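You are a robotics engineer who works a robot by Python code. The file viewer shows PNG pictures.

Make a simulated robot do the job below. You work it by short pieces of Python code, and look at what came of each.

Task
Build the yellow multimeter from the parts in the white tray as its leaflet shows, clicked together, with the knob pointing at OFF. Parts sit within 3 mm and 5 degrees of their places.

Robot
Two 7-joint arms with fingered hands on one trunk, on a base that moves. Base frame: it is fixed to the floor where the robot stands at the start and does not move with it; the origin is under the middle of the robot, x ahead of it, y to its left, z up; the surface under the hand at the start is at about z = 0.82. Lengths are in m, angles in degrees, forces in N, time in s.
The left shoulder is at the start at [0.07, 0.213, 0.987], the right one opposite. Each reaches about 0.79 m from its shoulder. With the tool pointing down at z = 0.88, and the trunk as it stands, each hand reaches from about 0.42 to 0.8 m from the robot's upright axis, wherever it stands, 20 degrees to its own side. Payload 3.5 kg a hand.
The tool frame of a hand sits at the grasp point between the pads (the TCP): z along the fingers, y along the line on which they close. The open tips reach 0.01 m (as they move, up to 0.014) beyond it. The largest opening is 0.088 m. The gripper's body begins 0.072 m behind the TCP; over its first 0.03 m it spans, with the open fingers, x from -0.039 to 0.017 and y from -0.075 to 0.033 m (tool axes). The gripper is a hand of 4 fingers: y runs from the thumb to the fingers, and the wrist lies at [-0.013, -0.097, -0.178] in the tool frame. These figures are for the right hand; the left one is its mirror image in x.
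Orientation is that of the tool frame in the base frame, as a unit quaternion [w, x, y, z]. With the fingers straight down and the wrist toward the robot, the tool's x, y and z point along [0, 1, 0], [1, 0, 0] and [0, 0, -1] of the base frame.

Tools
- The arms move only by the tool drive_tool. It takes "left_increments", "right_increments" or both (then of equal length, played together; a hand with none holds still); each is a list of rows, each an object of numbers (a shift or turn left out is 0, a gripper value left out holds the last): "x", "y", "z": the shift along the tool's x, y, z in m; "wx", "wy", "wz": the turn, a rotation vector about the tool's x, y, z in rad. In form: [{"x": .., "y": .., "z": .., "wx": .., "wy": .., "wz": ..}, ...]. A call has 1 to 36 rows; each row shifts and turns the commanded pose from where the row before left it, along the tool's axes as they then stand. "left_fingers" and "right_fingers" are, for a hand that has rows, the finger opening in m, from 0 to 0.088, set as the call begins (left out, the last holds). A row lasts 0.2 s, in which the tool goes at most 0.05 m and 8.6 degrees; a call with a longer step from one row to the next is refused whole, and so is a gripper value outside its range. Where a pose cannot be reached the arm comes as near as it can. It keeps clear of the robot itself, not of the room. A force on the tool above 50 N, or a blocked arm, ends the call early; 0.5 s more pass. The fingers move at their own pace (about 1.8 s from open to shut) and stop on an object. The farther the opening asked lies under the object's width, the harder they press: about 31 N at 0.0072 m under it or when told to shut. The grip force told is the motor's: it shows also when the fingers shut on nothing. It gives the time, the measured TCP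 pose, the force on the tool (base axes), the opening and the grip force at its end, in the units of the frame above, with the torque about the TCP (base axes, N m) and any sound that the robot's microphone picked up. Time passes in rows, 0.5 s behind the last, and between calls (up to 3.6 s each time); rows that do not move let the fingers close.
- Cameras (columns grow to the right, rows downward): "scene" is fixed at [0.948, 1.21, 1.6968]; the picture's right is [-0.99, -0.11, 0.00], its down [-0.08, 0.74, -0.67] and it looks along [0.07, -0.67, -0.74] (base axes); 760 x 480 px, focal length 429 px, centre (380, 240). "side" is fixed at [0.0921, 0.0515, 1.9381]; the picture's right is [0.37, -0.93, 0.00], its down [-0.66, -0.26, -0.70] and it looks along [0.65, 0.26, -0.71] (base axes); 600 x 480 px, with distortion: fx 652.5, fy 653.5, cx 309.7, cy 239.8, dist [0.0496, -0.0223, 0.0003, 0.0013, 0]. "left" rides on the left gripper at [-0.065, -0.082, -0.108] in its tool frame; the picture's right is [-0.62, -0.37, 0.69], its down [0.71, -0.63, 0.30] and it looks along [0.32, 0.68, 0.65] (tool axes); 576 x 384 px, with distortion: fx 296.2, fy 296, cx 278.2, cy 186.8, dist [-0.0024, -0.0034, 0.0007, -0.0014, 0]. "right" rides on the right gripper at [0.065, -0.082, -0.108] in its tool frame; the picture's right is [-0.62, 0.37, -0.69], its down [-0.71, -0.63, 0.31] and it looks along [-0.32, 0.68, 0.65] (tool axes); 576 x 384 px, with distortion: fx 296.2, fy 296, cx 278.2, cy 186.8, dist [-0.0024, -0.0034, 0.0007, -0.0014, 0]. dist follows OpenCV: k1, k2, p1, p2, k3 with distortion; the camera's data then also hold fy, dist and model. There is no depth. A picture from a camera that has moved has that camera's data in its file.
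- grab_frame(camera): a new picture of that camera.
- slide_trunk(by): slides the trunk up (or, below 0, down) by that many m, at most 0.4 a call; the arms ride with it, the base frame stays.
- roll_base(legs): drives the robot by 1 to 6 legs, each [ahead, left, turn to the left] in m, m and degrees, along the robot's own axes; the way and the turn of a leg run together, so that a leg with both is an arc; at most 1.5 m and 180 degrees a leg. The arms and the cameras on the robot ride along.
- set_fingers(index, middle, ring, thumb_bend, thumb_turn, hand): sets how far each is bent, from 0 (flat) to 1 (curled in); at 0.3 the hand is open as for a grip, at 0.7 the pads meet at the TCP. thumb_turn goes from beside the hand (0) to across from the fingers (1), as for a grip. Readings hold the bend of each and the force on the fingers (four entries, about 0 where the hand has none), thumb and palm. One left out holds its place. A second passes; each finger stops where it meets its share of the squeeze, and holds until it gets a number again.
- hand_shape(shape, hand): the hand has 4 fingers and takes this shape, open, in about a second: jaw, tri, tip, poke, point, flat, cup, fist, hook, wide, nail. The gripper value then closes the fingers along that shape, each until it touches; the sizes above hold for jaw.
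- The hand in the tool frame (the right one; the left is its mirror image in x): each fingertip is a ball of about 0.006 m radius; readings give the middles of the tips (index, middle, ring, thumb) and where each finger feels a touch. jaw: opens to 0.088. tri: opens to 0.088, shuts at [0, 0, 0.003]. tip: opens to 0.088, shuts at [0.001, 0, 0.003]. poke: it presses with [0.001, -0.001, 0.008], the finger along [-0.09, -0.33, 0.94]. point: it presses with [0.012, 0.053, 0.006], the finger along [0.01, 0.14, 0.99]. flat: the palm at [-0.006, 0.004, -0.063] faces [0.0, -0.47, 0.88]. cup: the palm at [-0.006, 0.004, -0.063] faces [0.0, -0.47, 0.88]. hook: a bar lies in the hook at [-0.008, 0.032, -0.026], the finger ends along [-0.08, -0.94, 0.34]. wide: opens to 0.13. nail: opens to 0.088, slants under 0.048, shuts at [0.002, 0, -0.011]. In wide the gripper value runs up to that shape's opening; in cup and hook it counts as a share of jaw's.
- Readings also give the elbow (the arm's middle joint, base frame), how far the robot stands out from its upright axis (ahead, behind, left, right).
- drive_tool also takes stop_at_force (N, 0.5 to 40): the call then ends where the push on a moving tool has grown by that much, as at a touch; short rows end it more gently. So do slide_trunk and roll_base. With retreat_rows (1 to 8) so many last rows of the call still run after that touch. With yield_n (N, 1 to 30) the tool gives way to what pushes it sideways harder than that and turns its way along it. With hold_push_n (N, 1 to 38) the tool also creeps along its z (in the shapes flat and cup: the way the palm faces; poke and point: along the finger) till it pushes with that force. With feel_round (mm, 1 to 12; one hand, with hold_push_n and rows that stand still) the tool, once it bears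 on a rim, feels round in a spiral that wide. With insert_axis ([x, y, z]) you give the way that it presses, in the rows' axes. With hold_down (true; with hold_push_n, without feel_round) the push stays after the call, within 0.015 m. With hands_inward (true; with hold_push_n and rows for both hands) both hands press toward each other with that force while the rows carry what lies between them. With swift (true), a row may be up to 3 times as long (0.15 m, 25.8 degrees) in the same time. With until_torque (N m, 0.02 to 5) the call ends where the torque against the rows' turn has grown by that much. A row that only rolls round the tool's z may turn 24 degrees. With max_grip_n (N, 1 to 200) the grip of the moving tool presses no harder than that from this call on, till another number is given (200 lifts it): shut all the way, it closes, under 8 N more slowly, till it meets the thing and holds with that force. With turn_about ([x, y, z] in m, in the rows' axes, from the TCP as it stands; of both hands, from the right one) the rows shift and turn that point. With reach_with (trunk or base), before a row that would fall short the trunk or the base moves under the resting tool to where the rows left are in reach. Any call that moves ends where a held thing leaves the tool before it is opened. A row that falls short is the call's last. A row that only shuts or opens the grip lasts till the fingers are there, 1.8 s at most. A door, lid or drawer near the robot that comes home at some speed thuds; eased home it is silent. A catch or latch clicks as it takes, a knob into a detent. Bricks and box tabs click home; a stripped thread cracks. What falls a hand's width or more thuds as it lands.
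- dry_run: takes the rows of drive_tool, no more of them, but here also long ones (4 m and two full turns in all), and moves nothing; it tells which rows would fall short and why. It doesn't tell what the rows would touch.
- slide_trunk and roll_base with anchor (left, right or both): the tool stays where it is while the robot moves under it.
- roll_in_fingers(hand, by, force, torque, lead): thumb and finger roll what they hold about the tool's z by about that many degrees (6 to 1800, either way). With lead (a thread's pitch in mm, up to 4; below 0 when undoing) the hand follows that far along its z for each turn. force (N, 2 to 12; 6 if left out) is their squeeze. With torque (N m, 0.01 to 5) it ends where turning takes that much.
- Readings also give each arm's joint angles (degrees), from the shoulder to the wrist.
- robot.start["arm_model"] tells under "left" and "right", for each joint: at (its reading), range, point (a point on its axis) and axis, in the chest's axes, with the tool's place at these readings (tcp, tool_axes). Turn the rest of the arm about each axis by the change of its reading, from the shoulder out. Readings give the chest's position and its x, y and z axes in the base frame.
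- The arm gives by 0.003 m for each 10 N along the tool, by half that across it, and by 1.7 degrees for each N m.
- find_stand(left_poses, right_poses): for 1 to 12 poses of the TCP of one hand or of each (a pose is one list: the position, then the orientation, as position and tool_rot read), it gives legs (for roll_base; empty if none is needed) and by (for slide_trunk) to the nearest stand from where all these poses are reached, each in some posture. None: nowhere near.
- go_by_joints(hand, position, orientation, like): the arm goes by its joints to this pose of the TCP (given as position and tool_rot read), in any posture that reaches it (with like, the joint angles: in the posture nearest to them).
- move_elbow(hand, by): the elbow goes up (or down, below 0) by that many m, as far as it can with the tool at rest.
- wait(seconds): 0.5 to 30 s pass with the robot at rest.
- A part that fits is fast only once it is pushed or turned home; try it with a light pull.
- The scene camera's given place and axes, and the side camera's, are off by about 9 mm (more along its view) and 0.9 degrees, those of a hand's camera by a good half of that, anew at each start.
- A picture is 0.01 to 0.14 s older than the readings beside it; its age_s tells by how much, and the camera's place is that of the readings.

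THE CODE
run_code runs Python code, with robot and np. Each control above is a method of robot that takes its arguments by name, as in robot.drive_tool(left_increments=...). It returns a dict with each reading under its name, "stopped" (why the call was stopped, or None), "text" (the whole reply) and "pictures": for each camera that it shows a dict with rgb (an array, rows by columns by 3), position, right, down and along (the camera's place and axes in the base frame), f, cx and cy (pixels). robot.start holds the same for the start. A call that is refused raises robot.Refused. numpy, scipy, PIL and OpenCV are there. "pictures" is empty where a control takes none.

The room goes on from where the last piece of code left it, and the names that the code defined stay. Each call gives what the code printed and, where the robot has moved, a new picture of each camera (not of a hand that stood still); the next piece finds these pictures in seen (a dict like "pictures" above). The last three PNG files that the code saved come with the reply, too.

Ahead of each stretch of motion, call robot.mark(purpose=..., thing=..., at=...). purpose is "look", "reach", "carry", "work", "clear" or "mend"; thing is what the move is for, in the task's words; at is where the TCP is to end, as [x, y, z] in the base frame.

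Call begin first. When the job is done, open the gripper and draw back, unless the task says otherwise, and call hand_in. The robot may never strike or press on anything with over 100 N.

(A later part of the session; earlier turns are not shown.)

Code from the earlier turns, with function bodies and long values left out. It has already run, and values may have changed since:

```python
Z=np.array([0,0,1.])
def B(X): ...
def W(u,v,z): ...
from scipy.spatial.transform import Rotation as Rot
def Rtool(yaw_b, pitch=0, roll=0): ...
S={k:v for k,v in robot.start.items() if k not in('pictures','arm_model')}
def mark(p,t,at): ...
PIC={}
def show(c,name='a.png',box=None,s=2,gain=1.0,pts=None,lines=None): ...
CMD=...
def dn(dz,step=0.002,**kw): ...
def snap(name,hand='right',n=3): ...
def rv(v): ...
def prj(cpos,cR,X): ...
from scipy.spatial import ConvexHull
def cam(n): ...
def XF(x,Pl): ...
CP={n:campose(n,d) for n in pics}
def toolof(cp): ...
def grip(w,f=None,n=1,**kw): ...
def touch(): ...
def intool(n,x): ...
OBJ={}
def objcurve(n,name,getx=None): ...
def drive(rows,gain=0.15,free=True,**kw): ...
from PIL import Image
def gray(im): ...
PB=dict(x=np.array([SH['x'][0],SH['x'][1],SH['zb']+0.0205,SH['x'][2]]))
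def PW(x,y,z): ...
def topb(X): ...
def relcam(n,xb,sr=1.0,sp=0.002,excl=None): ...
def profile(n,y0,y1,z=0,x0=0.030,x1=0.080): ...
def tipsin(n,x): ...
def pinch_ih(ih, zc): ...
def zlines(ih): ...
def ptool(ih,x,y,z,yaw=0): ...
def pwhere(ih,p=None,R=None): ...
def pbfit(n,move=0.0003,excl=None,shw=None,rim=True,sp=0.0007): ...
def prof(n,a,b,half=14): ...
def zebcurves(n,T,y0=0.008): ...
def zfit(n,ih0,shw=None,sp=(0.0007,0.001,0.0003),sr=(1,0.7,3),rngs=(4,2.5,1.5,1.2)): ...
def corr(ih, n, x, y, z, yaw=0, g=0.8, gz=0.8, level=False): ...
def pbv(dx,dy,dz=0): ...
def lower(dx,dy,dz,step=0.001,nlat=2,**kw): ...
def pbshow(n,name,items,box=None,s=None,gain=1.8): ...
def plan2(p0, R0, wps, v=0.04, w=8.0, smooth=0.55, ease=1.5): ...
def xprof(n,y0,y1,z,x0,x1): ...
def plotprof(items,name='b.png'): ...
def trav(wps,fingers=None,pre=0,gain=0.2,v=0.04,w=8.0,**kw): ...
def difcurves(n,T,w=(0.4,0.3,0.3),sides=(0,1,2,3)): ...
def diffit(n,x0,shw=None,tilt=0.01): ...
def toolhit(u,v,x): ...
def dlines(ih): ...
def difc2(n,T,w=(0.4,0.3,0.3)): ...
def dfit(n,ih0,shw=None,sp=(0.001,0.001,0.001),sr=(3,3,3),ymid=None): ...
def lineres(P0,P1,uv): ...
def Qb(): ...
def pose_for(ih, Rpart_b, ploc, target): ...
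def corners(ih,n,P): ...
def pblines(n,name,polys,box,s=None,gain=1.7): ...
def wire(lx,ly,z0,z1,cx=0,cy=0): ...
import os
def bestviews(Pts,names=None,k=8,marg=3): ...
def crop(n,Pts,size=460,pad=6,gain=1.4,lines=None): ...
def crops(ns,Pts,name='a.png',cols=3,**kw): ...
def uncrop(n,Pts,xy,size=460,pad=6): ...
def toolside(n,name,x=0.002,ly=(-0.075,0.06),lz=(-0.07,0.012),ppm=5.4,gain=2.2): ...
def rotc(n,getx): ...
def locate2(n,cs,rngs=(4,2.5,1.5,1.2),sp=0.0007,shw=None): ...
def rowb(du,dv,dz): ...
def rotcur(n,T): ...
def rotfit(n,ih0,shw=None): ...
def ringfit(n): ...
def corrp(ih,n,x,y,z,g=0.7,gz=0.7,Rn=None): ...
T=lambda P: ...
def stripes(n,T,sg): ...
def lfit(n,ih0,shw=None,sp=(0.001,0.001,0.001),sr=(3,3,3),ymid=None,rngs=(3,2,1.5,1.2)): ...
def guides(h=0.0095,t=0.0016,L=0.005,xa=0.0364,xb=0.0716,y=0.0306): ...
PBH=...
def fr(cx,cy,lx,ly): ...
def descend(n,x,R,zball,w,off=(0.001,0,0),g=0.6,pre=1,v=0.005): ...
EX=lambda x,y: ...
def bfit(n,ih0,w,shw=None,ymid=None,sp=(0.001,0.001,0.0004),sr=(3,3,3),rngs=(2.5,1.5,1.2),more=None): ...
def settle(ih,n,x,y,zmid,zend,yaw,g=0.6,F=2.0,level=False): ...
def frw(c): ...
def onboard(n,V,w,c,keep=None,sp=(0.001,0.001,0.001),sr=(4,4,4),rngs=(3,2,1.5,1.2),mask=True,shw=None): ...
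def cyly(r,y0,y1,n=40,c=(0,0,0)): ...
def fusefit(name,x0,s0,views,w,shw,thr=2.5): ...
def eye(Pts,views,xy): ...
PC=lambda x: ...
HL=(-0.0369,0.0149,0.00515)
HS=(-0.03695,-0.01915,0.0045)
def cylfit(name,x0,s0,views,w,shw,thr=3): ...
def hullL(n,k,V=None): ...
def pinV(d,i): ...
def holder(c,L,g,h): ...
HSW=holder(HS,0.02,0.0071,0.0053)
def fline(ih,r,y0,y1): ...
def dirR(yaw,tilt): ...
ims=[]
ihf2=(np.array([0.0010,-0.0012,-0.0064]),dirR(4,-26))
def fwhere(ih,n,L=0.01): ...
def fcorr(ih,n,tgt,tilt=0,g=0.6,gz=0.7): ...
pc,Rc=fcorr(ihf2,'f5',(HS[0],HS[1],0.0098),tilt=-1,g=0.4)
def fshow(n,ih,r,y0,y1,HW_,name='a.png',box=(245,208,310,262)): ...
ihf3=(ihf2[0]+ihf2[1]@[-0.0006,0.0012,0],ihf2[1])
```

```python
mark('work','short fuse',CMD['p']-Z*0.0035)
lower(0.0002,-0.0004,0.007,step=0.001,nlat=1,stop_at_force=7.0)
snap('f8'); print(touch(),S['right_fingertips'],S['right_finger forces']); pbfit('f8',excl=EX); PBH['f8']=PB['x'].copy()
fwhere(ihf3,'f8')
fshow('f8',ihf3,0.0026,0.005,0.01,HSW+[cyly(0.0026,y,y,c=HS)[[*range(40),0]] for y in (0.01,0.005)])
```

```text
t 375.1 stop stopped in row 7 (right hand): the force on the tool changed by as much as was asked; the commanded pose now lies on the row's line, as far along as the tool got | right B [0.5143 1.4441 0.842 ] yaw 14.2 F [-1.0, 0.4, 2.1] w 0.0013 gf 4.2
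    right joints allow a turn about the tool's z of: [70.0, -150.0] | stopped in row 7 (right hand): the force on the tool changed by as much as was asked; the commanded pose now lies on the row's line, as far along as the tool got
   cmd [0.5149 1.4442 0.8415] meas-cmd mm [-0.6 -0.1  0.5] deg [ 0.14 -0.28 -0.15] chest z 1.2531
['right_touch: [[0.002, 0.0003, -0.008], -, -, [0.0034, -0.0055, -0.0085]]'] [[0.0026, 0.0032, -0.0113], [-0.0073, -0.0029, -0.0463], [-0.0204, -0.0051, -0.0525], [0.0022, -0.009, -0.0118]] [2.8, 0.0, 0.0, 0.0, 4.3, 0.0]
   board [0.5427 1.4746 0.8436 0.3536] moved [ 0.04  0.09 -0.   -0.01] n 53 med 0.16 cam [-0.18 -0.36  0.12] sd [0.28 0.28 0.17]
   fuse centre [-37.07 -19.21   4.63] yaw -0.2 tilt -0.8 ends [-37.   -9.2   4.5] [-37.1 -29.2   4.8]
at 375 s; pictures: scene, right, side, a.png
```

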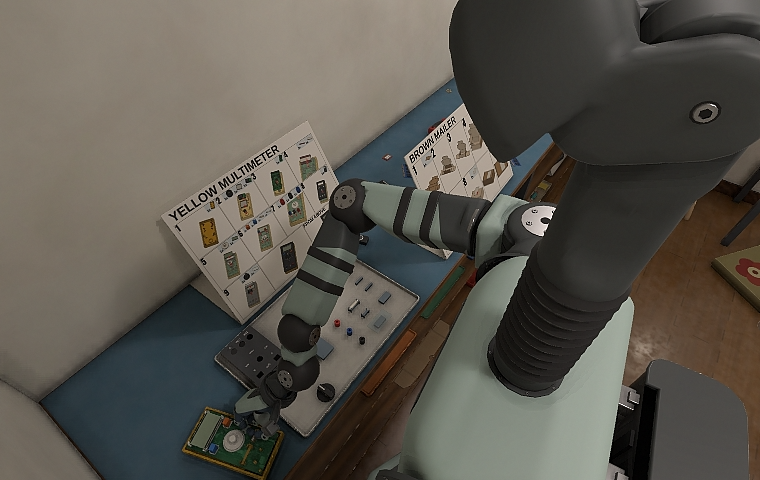

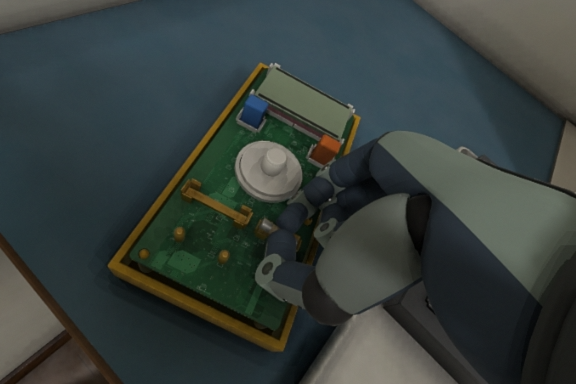

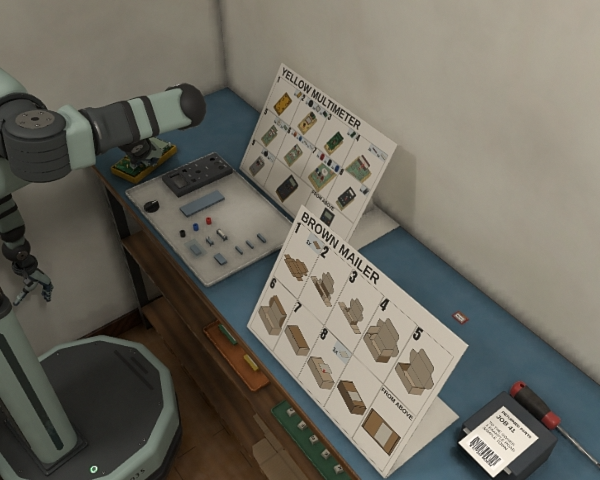

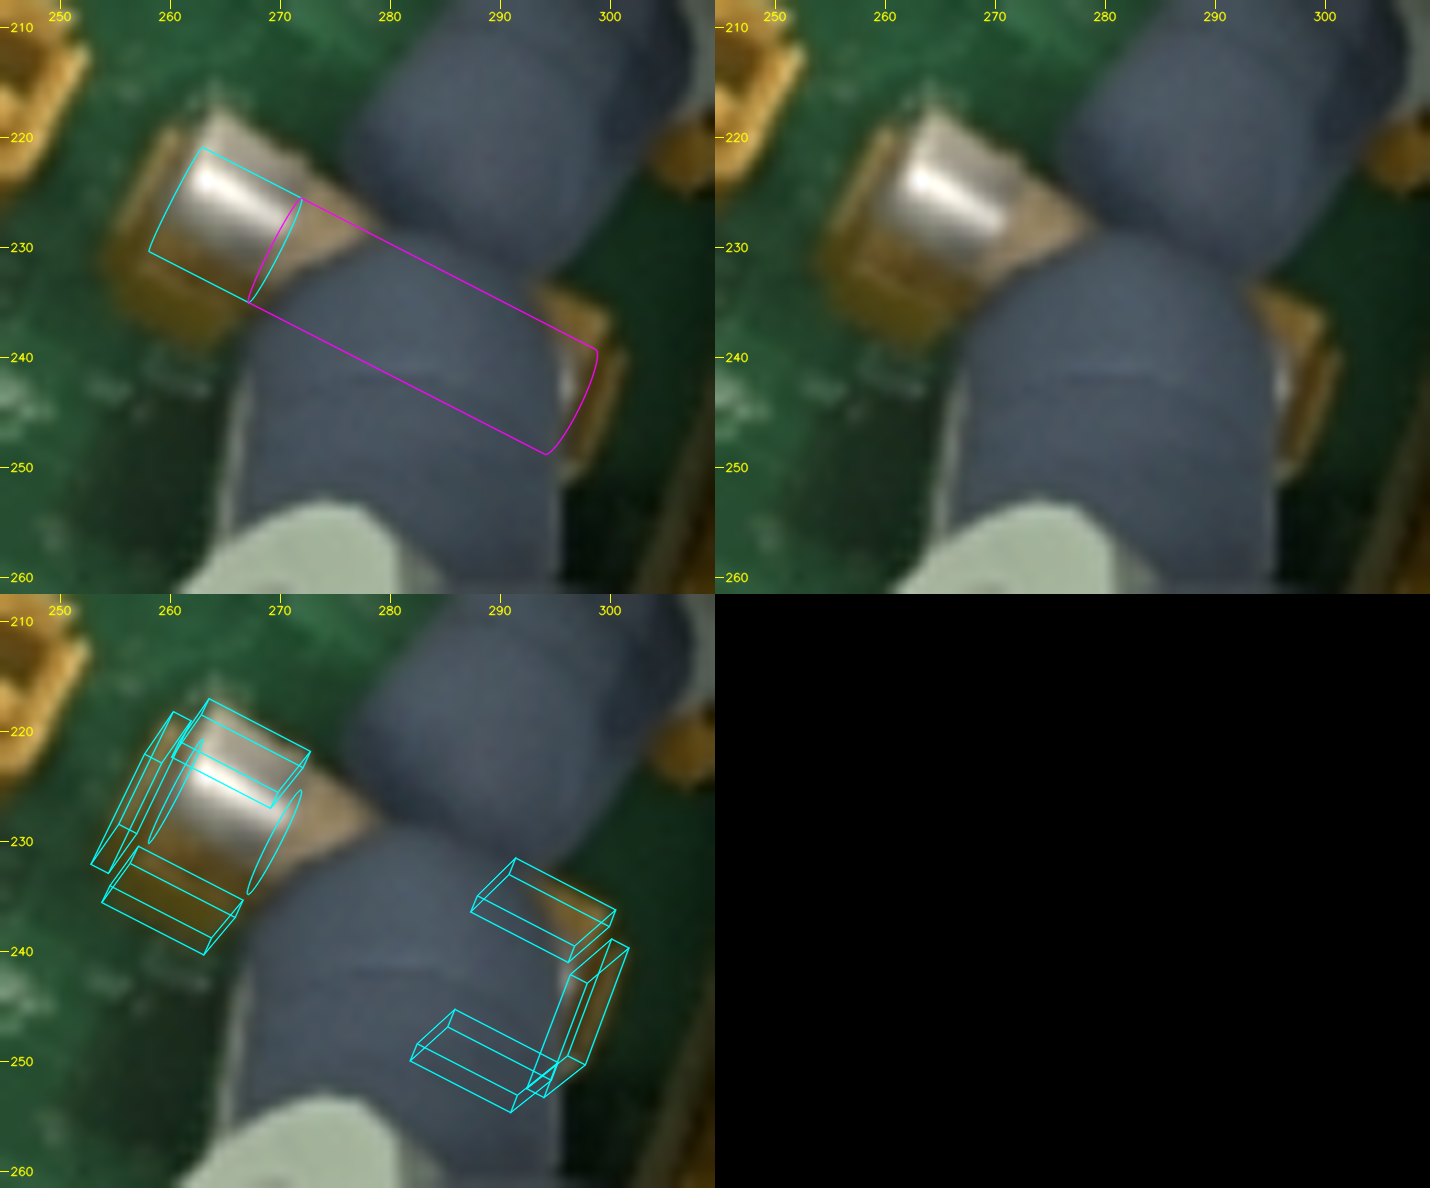

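```python
p1=CMD['p']+pbv(-0.0001,-0.0009)+Z*0.0003
trav([(p1,CMD['R'],0.0005)],free=False,gain=0)
dn(0.003,step=0.001,stop_at_force=5.0)
snap('f9'); print(touch(),S['right_fingertips'],S['right_finger forces']); pbfit('f9',excl=EX); PBH['f9']=PB['x'].copy()
fwhere(ihf3,'f9')
fshow('f9',ihf3,0.0026,0.005,0.01,HSW+[cyly(0.0026,y,y,c=HS)[[*range(40),0]] for y in (0.01,0.005)])
```

```text
t 375.9 stop None | right B [0.5144 1.4435 0.8425] yaw 14.2 F [-1.3, 2.2, 0.7] w 0.0007 gf 3.9
    right joints allow a turn about the tool's z of: [70.0, -150.0]
   cmd [0.5151 1.4433 0.8418] meas-cmd mm [-0.8  0.2  0.7] deg [ 0.18 -0.18 -0.14] chest z 1.2532
t 377.3 stop stopped in row 3 (right hand): the force on the tool changed by as much as was asked; the commanded pose now lies on the row's line, as far along as the tool got | right B [0.5142 1.4434 0.8424] yaw 14.2 F [-1.4, 1.0, 2.5] w 0.0004 gf 3.7
    right joints allow a turn about the tool's z of: [70.0, -150.0] | stopped in row 3 (right hand): the force on the tool changed by as much as was asked; the commanded pose now lies on the row's line, as far along as the tool got
   cmd [0.5151 1.4433 0.8418] meas-cmd mm [-0.9  0.1  0.6] deg [ 0.14 -0.28 -0.15] chest z 1.2532
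['right_touch: [[0.0021, 0.0005, -0.0094], -, -, [0.0035, -0.0036, -0.007]]'] [[0.0041, 0.0055, -0.011], [-0.0073, -0.0029, -0.0463], [-0.0204, -0.0051, -0.0525], [0.0015, -0.0087, -0.0117]] [3.3, 0.0, 0.0, 0.0, 5.1, 0.0]
   board [0.5428 1.4747 0.8436 0.3557] moved [ 0.07  0.08 -0.    0.12] n 53 med 0.19 cam [-0.33 -0.27  0.17] sd [0.28 0.28 0.18]
   fuse centre [-37.63 -19.51   5.04] yaw -0.3 tilt -0.8 ends [-37.6  -9.5   4.9] [-37.7 -29.5   5.2]
at 377 s; pictures: scene, side, a.png
```

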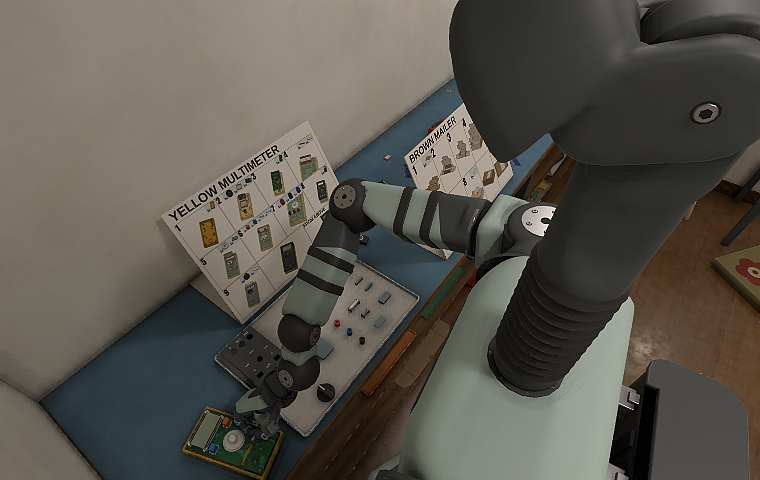

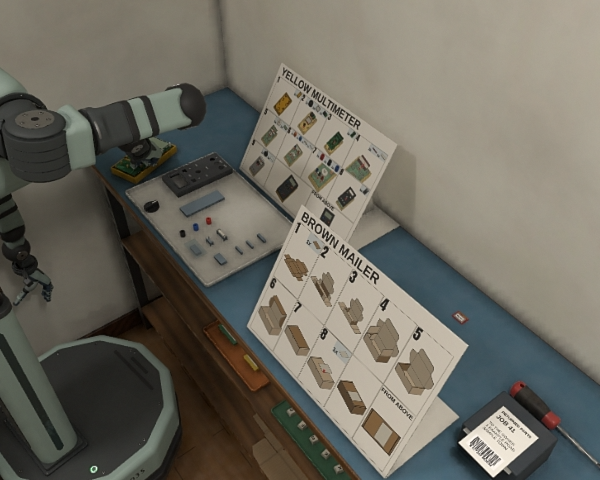

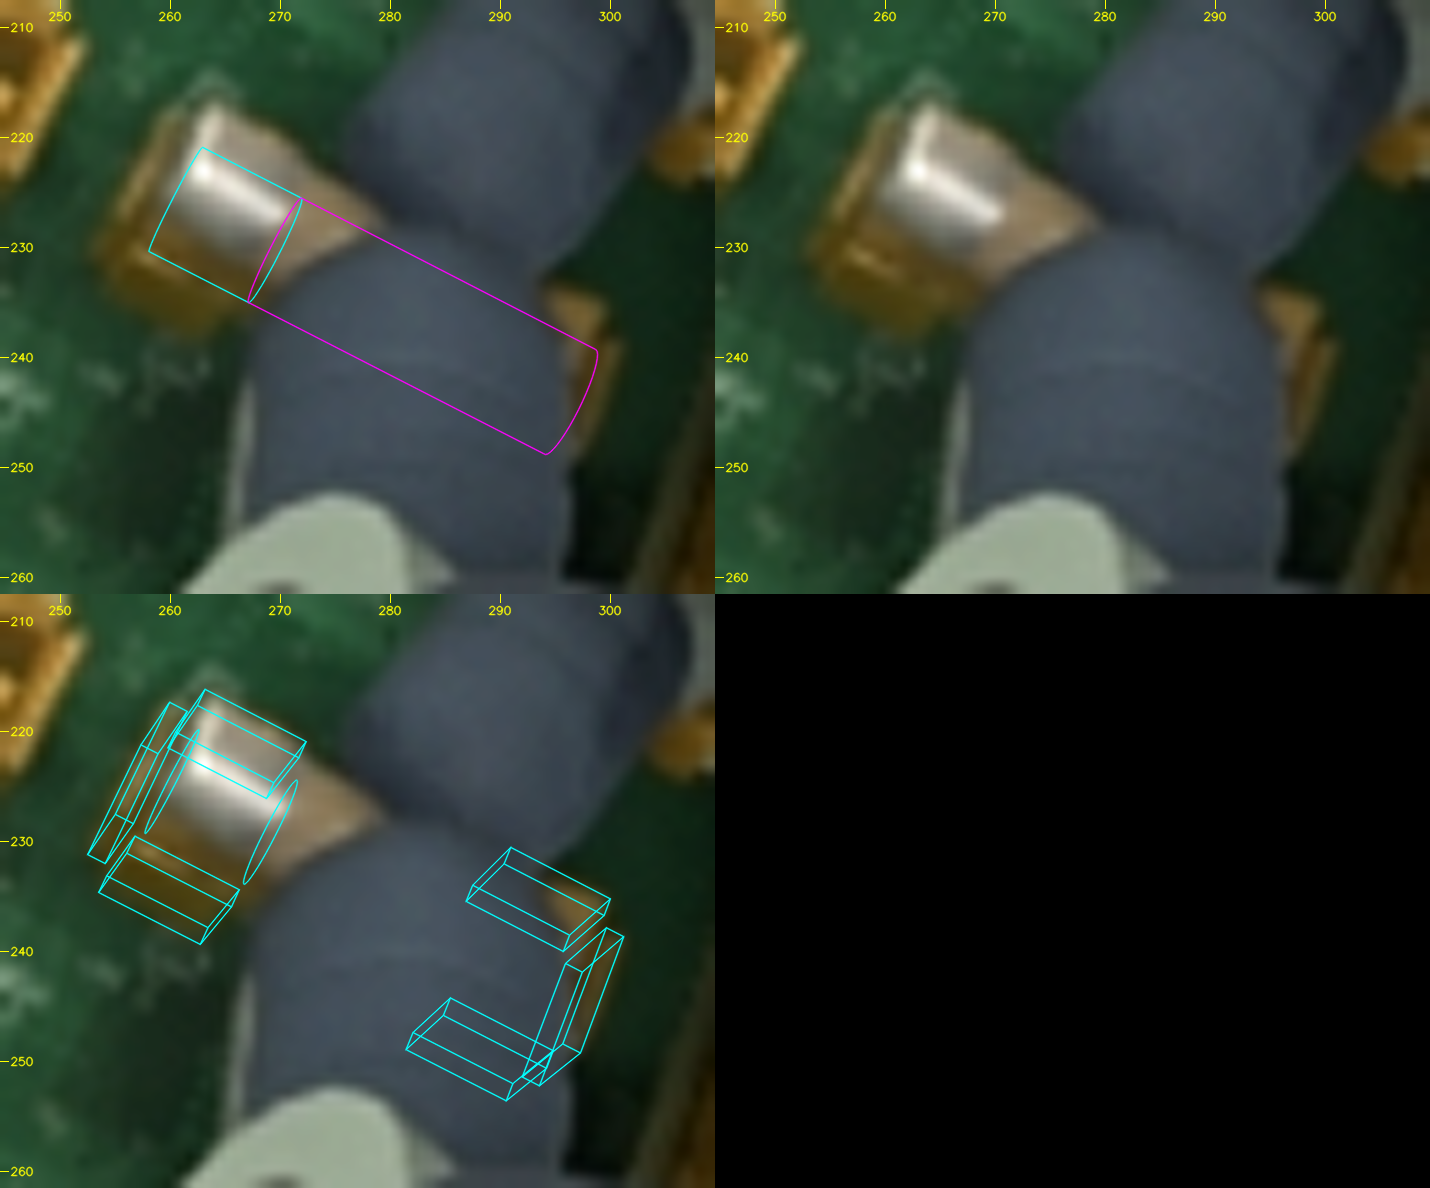

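```python
p0=CMD['p'].copy(); p1=p0+Z*0.0016+pbv(-0.0002,-0.0003); p2=p1+pbv(-0.0002,-0.0009)
trav([(p1,CMD['R'],0.001),(p2,CMD['R'],0.0005)],free=False,gain=0)
snap('f10'); print(touch(),S['right_fingertips'],S['right_finger forces']); pbfit('f10',excl=EX); PBH['f10']=PB['x'].copy()
fwhere(ihf3,'f10')
fshow('f10',ihf3,0.0026,0.005,0.01,HSW+[cyly(0.0026,y,y,c=HS)[[*range(40),0]] for y in (0.01,0.005)])
c=np.array(HS)+[0,0.01,0]; u0=prj(*cam('f10'),XF(PB['x'],[c]))[0]; print(u0,[(prj(*cam('f10'),XF(PB['x'],[c+e*1e-3]))[0]-u0).round(2) for e in np.eye(3)])
```

```text
t 378.5 stop None | right B [0.5151 1.4422 0.8421] yaw 14.2 F [0.8, 1.3, 0.1] w 0.0003 gf 2.6
    right joints allow a turn about the tool's z of: [70.0, -150.0]
   cmd [0.5152 1.4421 0.8434] meas-cmd mm [-0.1  0.2 -1.3] deg [ 0.18 -0.18 -0.14] chest z 1.2532
['right_touch: [[0.0006, 0.0015, -0.0066], -, -, [0.0005, -0.0026, -0.0063]]'] [[0.0041, 0.0055, -0.011], [-0.0073, -0.0029, -0.0463], [-0.0207, -0.0049, -0.0523], [0.0015, -0.0087, -0.0117]] [2.9, 0.0, 0.0, 0.0, 2.2, 0.1]
   board [0.543  1.4746 0.8436 0.3619] moved [ 0.23 -0.1  -0.    0.36] n 57 med 0.20 cam [-1.2   0.71  0.68] sd [0.28 0.28 0.17]
   fuse centre [-38.15 -19.72   6.02] yaw -0.7 tilt -0.8 ends [-38.   -9.7   5.9] [-38.3 -29.7   6.2]
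[259.6169 224.2874] [array([ 0.78, -1.66]), array([-1.79, -0.91]), array([ 0.5 , -0.72])]
at 379 s; pictures: scene, side, a.png
```

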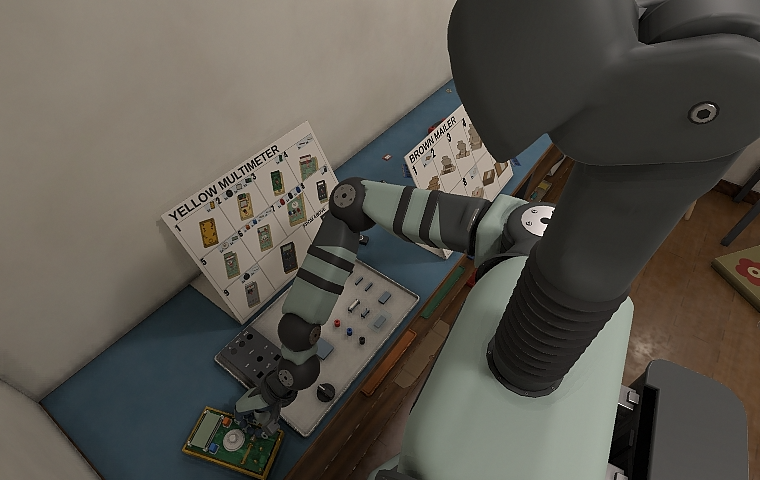

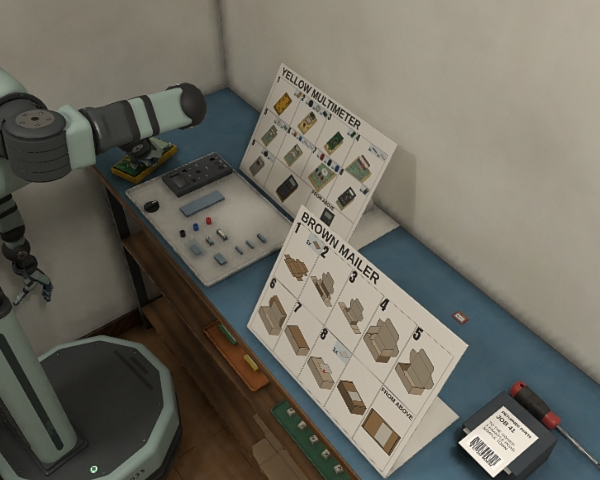

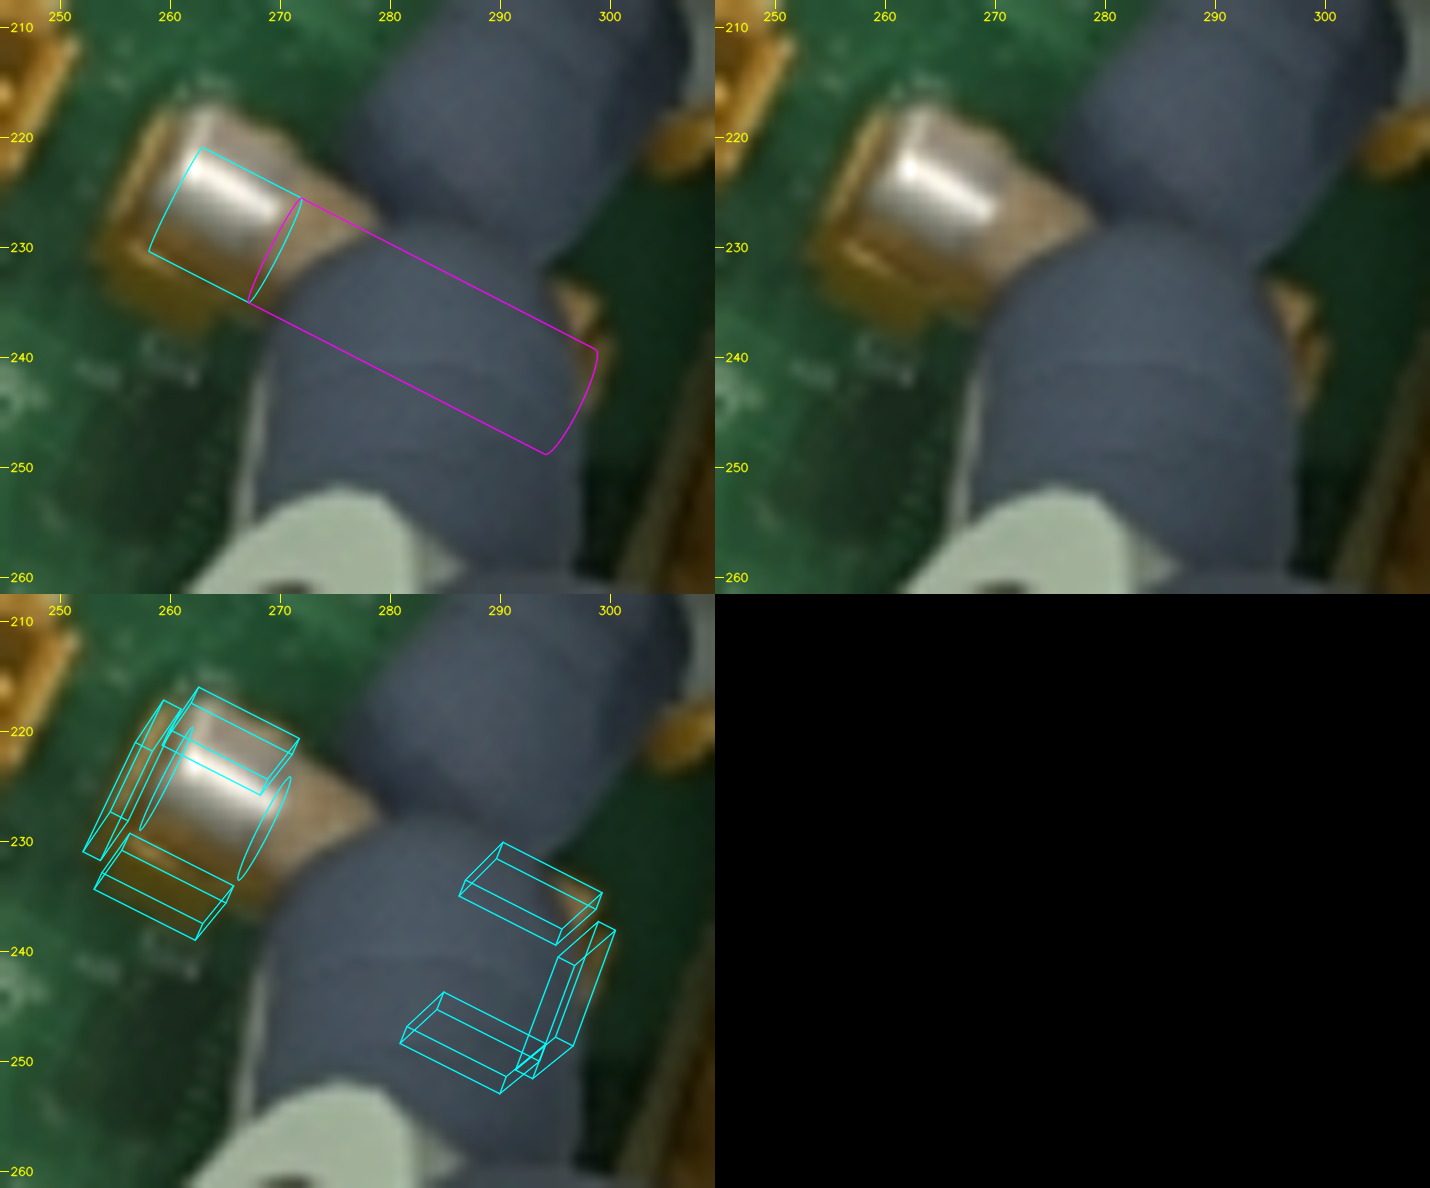

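```python
mark('clear','short fuse',CMD['p']+Z*0.002)
r=drive([rowb(0,0,0.0004),rowb(0,0,0.0008),rowb(0,0,0.0008),{}],right_fingers=0.02,gain=0,free=False)
snap('f11',n=6); print(touch(),S['right_fingertips'],S['right_finger forces']); pbfit('f11',excl=EX); PBH['f11']=PB['x'].copy()
def seatshow(n,c,r,L,HW_,name='a.png',box=(245,205,310,262),s=11):
    Ls=[]
    for y0,y1 in ((L-0.005,L),(-L,-L+0.005),(-L,L)):
        uv=prj(*cam(n),XF(PB['x'],cyly(r,y0,y1,c=c))); h=ConvexHull(uv).vertices; Ls.append(uv[np.r_[h,h[0]]])
    ims=[]
    for l_ in (Ls,None):
        show(PIC[n],'_t.png',box,s,1.9,lines=l_); ims.append(np.array(Image.open('_t.png')))
    os.remove('_t.png'); Image.fromarray(np.hstack(ims)).save(name)
seatshow('f11',HS,0.0026,0.01,HSW)
```

```text
t 380.6 stop None | right B [0.5153 1.4421 0.8446] yaw 14.2 F [-0.5, 0.3, -1.0] w 0.0205 gf 0.0
    right joints allow a turn about the tool's z of: [70.0, -160.0]
   cmd [0.5152 1.4421 0.8454] meas-cmd mm [ 0.1  0.  -0.8] deg [ 0.02  0.01 -0.08] chest z 1.2532
[] [[0.002, 0.0163, -0.0102], [-0.0075, -0.0036, -0.0399], [-0.0214, -0.0054, -0.0474], [0.0004, -0.0181, -0.0111]] [0.0, 0.1, 0.0, 0.0, 0.0, 0.0]
   board [0.5432 1.4746 0.8436 0.3632] moved [ 0.19 -0.02 -0.    0.07] n 49 med 0.18 cam [-1.01  0.22  0.15] sd [0.28 0.28 0.19]
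at 381 s; pictures: scene, right, side, a.png
```

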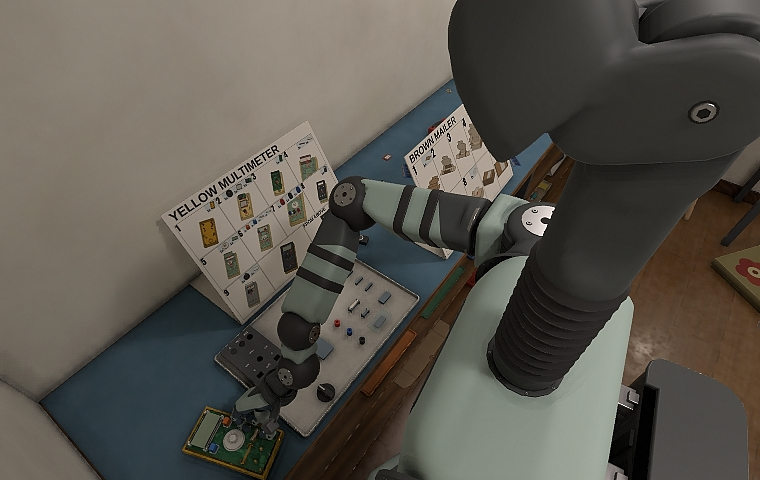

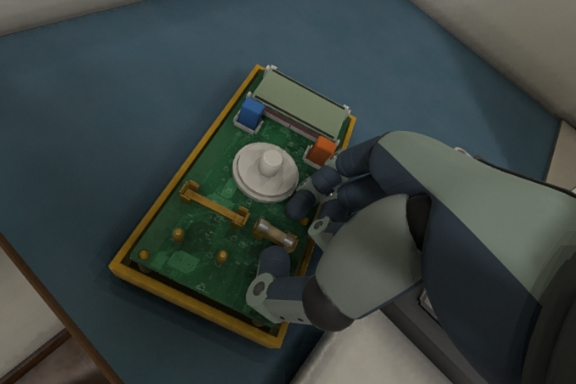

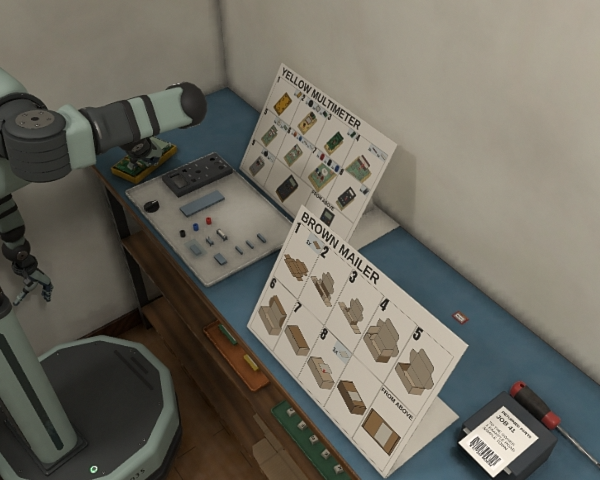

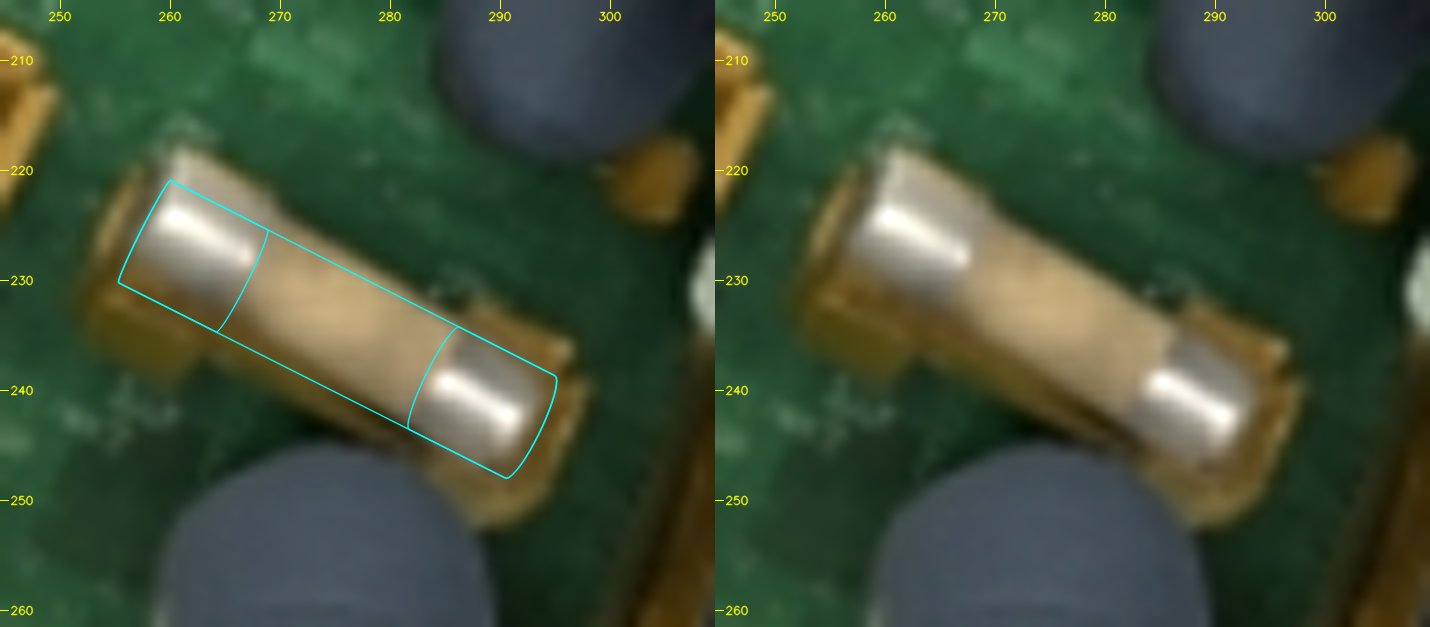

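```python
xL=OBJ['fL']['x']; ROLL=24
def Rroll(yaw,pitch,roll): return Rtool(yaw,pitch)@Rot.from_euler('y',roll,degrees=True).as_matrix()
RF2=Rroll(np.degrees(xL[3]),2,ROLL); print('tool x up?',RF2[2,0])
GP=np.array([0.0005,-0.0010,-0.0072])
def ftarget(x,off,R): return XF(x,[[0,off,0]])[0]-R@GP
tg=ftarget(xL,0.004,RF2); print(B(tg))
mark('reach','long fuse',tg)
wps=[(CMD['p']+Z*0.022,CMD['R'],0.012),(W(0.522,1.40,0.872),Rroll(16,7,ROLL)),(W(0.553,1.14,0.860),RF2),(tg+Z*0.018,RF2,0.02),(tg+Z*0.008,RF2,0.006)]
trav(wps,v=0.04,fingers=0.016)
snap('f12'); locate2('f12',[objcurve('f12',k) for k in ('fL','jR','jB','jK')],shw='a.png'); tipsin('f12',xL); print(intool('f12',xL)[0]*1e3)
```

```text
tool x up? 0.4064888701024948
[0.5566 1.1098 0.8288]
t 384.5 stop None | right B [0.5571 1.111  0.8353] yaw -0.0 F [-0.4, 0.5, 0.9] w 0.0166 gf 0.2
    right joints allow a turn about the tool's z of: [250.0, -210.0]
   cmd [0.5566 1.1098 0.8368] meas-cmd mm [ 0.5  1.2 -1.5] deg [-0.04  0.16  0.15] chest z 1.2531
  fit f12 n 129 med|e| 0.15 rms 0.29
   located f12 [-0.32 -0.55 -0.3 ] sd [0.05 0.03 0.11] tool [0.5577 1.11   0.835 ]
   tips in part: index [16.4  4.7  8.9] thumb [-13.    3.4  10.8] []
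[-5.8467 -1.9402 -3.1568]
at 385 s; pictures: scene, right, side, a.png
```

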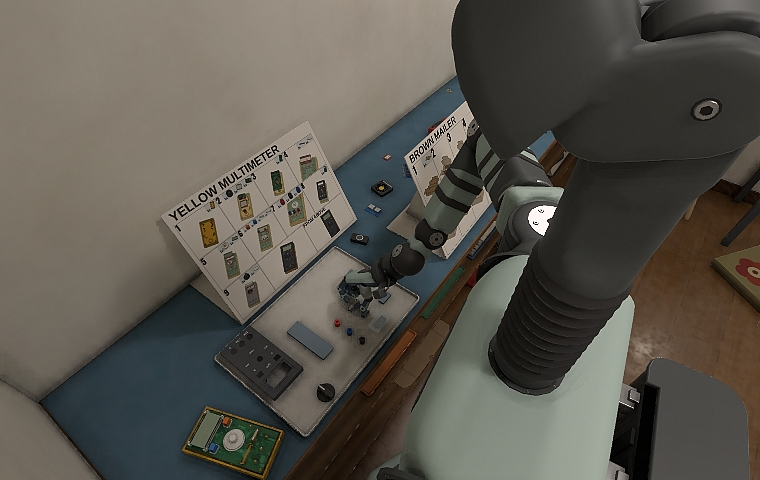

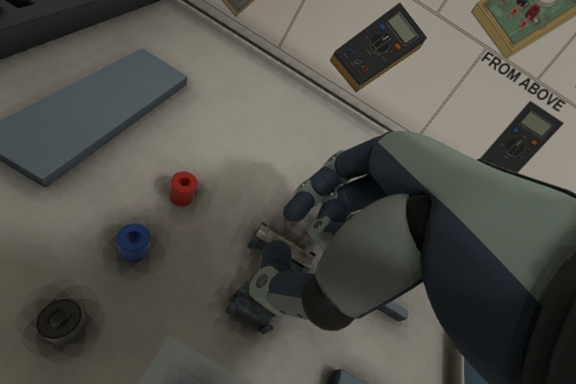

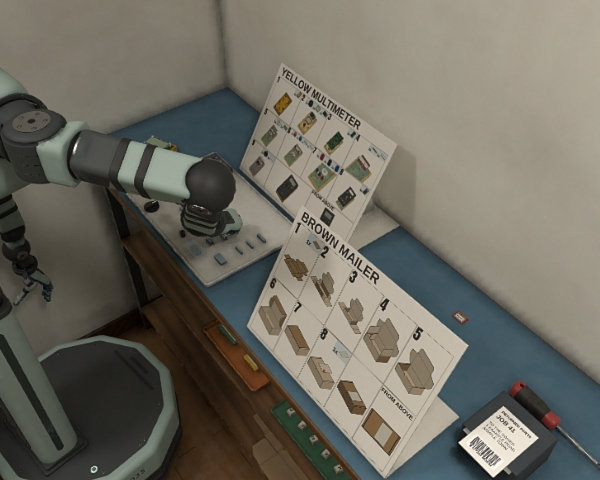

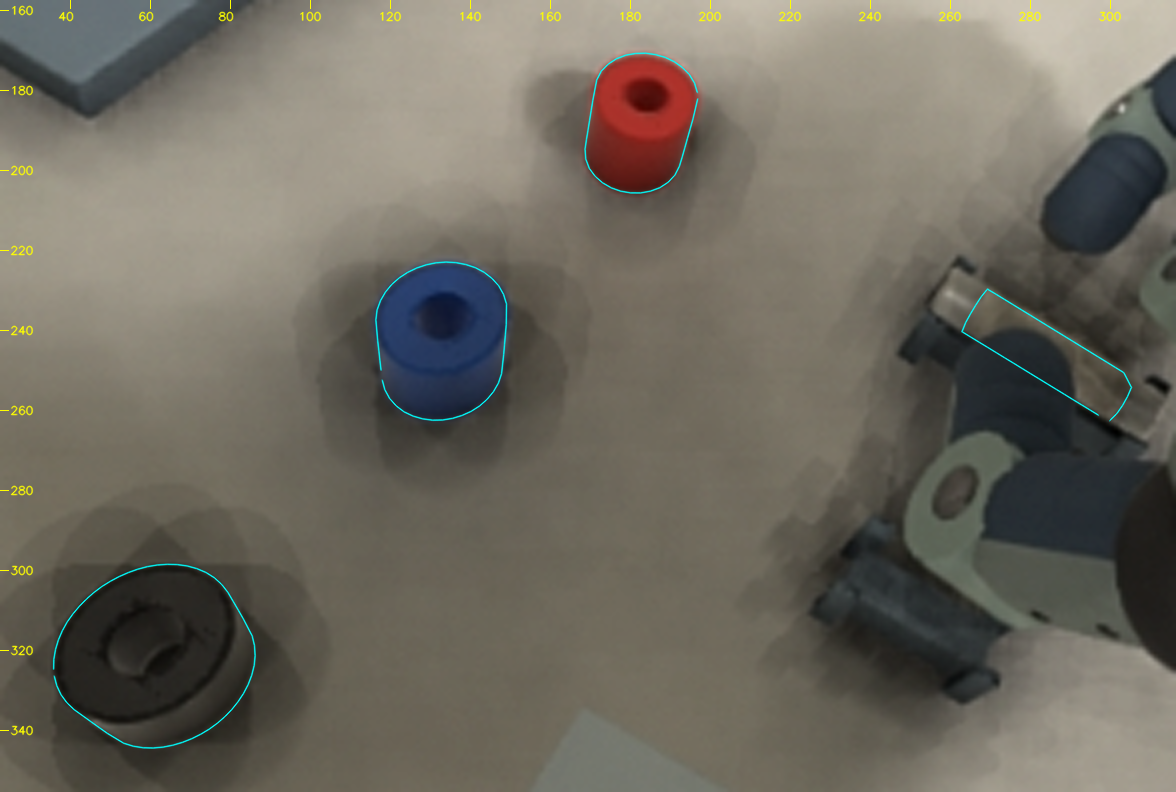

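```python
p,R=toolof(CP['f12']); d=tg-p; print(B(d)*1e3, B(p-CMD['p'])*1e3)
trav([(CMD['p']+d*[0.9,0.9,1.08],CMD['R'])],v=0.0022,stop_at_force=2.0,free=False)
snap('f13'); locate2('f13',[objcurve('f13',k) for k in ('fL','jR','jB','jK')]); tipsin('f13',xL); p,R=toolof(CP['f13']); print((R.T@(XF(xL,[[0,0.004,0]])[0]-p)*1e3).round(2))
```

```text
[-1.1257 -0.1688 -6.2478] [ 1.0214 -0.0739 -1.4604]
t 386.0 stop None | right B [0.5548 1.1093 0.827 ] yaw -0.0 F [0.6, 0.2, 0.0] w 0.0166 gf 0.1
    right joints allow a turn about the tool's z of: [260.0, -210.0]
   cmd [0.5557 1.1099 0.8297] meas-cmd mm [-0.9 -0.6 -2.7] deg [-0.17  0.34  0.16] chest z 1.2531
  fit f13 n 147 med|e| 0.19 rms 0.31
   located f13 [-0.04 -0.12 -0.13] sd [0.05 0.02 0.08] tool [0.5562 1.11   0.8277]
   tips in part: index [14.9  4.7  1.5] thumb [-14.6   3.4   3.5] []
[ 0.73 -0.62 -8.26]
at 386 s; pictures: scene, right, side
```

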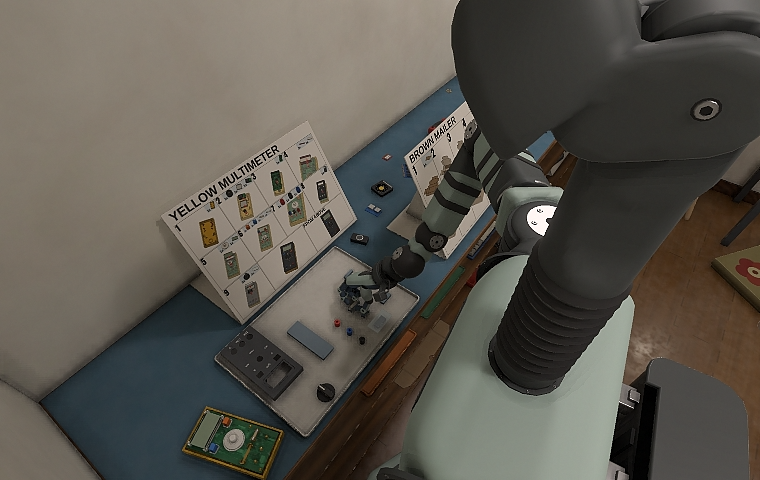

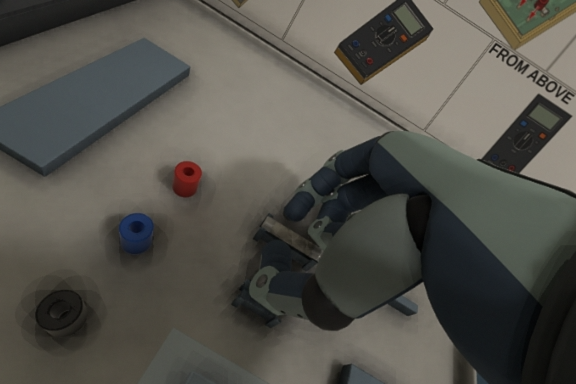

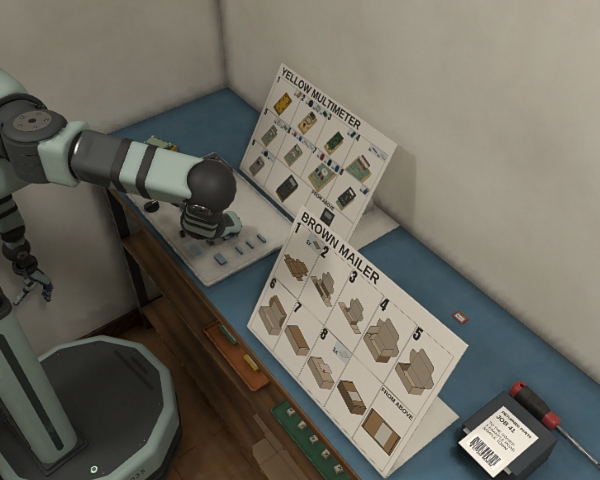

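```python
grip(0.0,4,n=4); print(touch())
mark('carry','long fuse',PW(HL[0],HL[1]+0.004,-0.001))
dn(-0.010,step=0.0025); print(touch(),S['right_fingertips'],S['right_finger forces'])
snap('f14'); locate2('f14',[objcurve('f14',k) for k in ('jR','jB','jK')])
t13,R13=intool('f13',xL); ihL=(t13+R13@[0,0,-0.0015],R13)
show(PIC['f14'],'a.png',(245,195,335,280),12,2.0,lines=[fline(ihL,0.0032,0.011,0.016),(fline(ihL,0.0032,-0.016,0.011),(255,0,255))])
```

```text
t 387.7 stop None | right B [0.5553 1.1094 0.8273] yaw -0.0 F [0.4, -1.0, 1.2] w 0.0015 gf 3.7
    right joints allow a turn about the tool's z of: [260.0, -210.0]
   cmd [0.5557 1.1099 0.8297] meas-cmd mm [-0.4 -0.5 -2.4] deg [-0.17  0.34  0.16] chest z 1.2531
   tips [[0.0027, 0.0061, -0.0098], [-0.0069, -0.0035, -0.0452], [-0.0213, -0.006, -0.0507], [0.002, -0.0083, -0.0125]] ff [3.5, 0.0, 0.0, 0.1, 2.2, 0.0]
['right_touch: [[0.0021, 0.0022, -0.0074], -, -, [0.0007, -0.004, -0.0082]]']
t 388.8 stop None | right B [0.5551 1.1101 0.8394] yaw -0.0 F [0.4, -1.1, 0.3] w 0.0013 gf 4.2
    right joints allow a turn about the tool's z of: [250.0, -210.0]
   cmd [0.5557 1.1099 0.8397] meas-cmd mm [-0.6  0.3 -0.3] deg [-0.17  0.34  0.16] chest z 1.2531
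['right_touch: [[0.0006, 0.0008, -0.0059], -, -, [0.0002, -0.0037, -0.0074]]'] [[0.0031, 0.0051, -0.0098], [-0.0068, -0.0019, -0.0458], [-0.0214, -0.0046, -0.0514], [0.0019, -0.0093, -0.0113]] [3.9, 0.0, 0.1, 0.1, 3.4, 0.0]
  fit f14 n 113 med|e| 0.17 rms 0.23
   located f14 [ 0.02 -0.33 -0.31] sd [0.06 0.03 0.14] tool [0.556  1.11   0.8387]
at 389 s; pictures: scene, right, side, a.png
```

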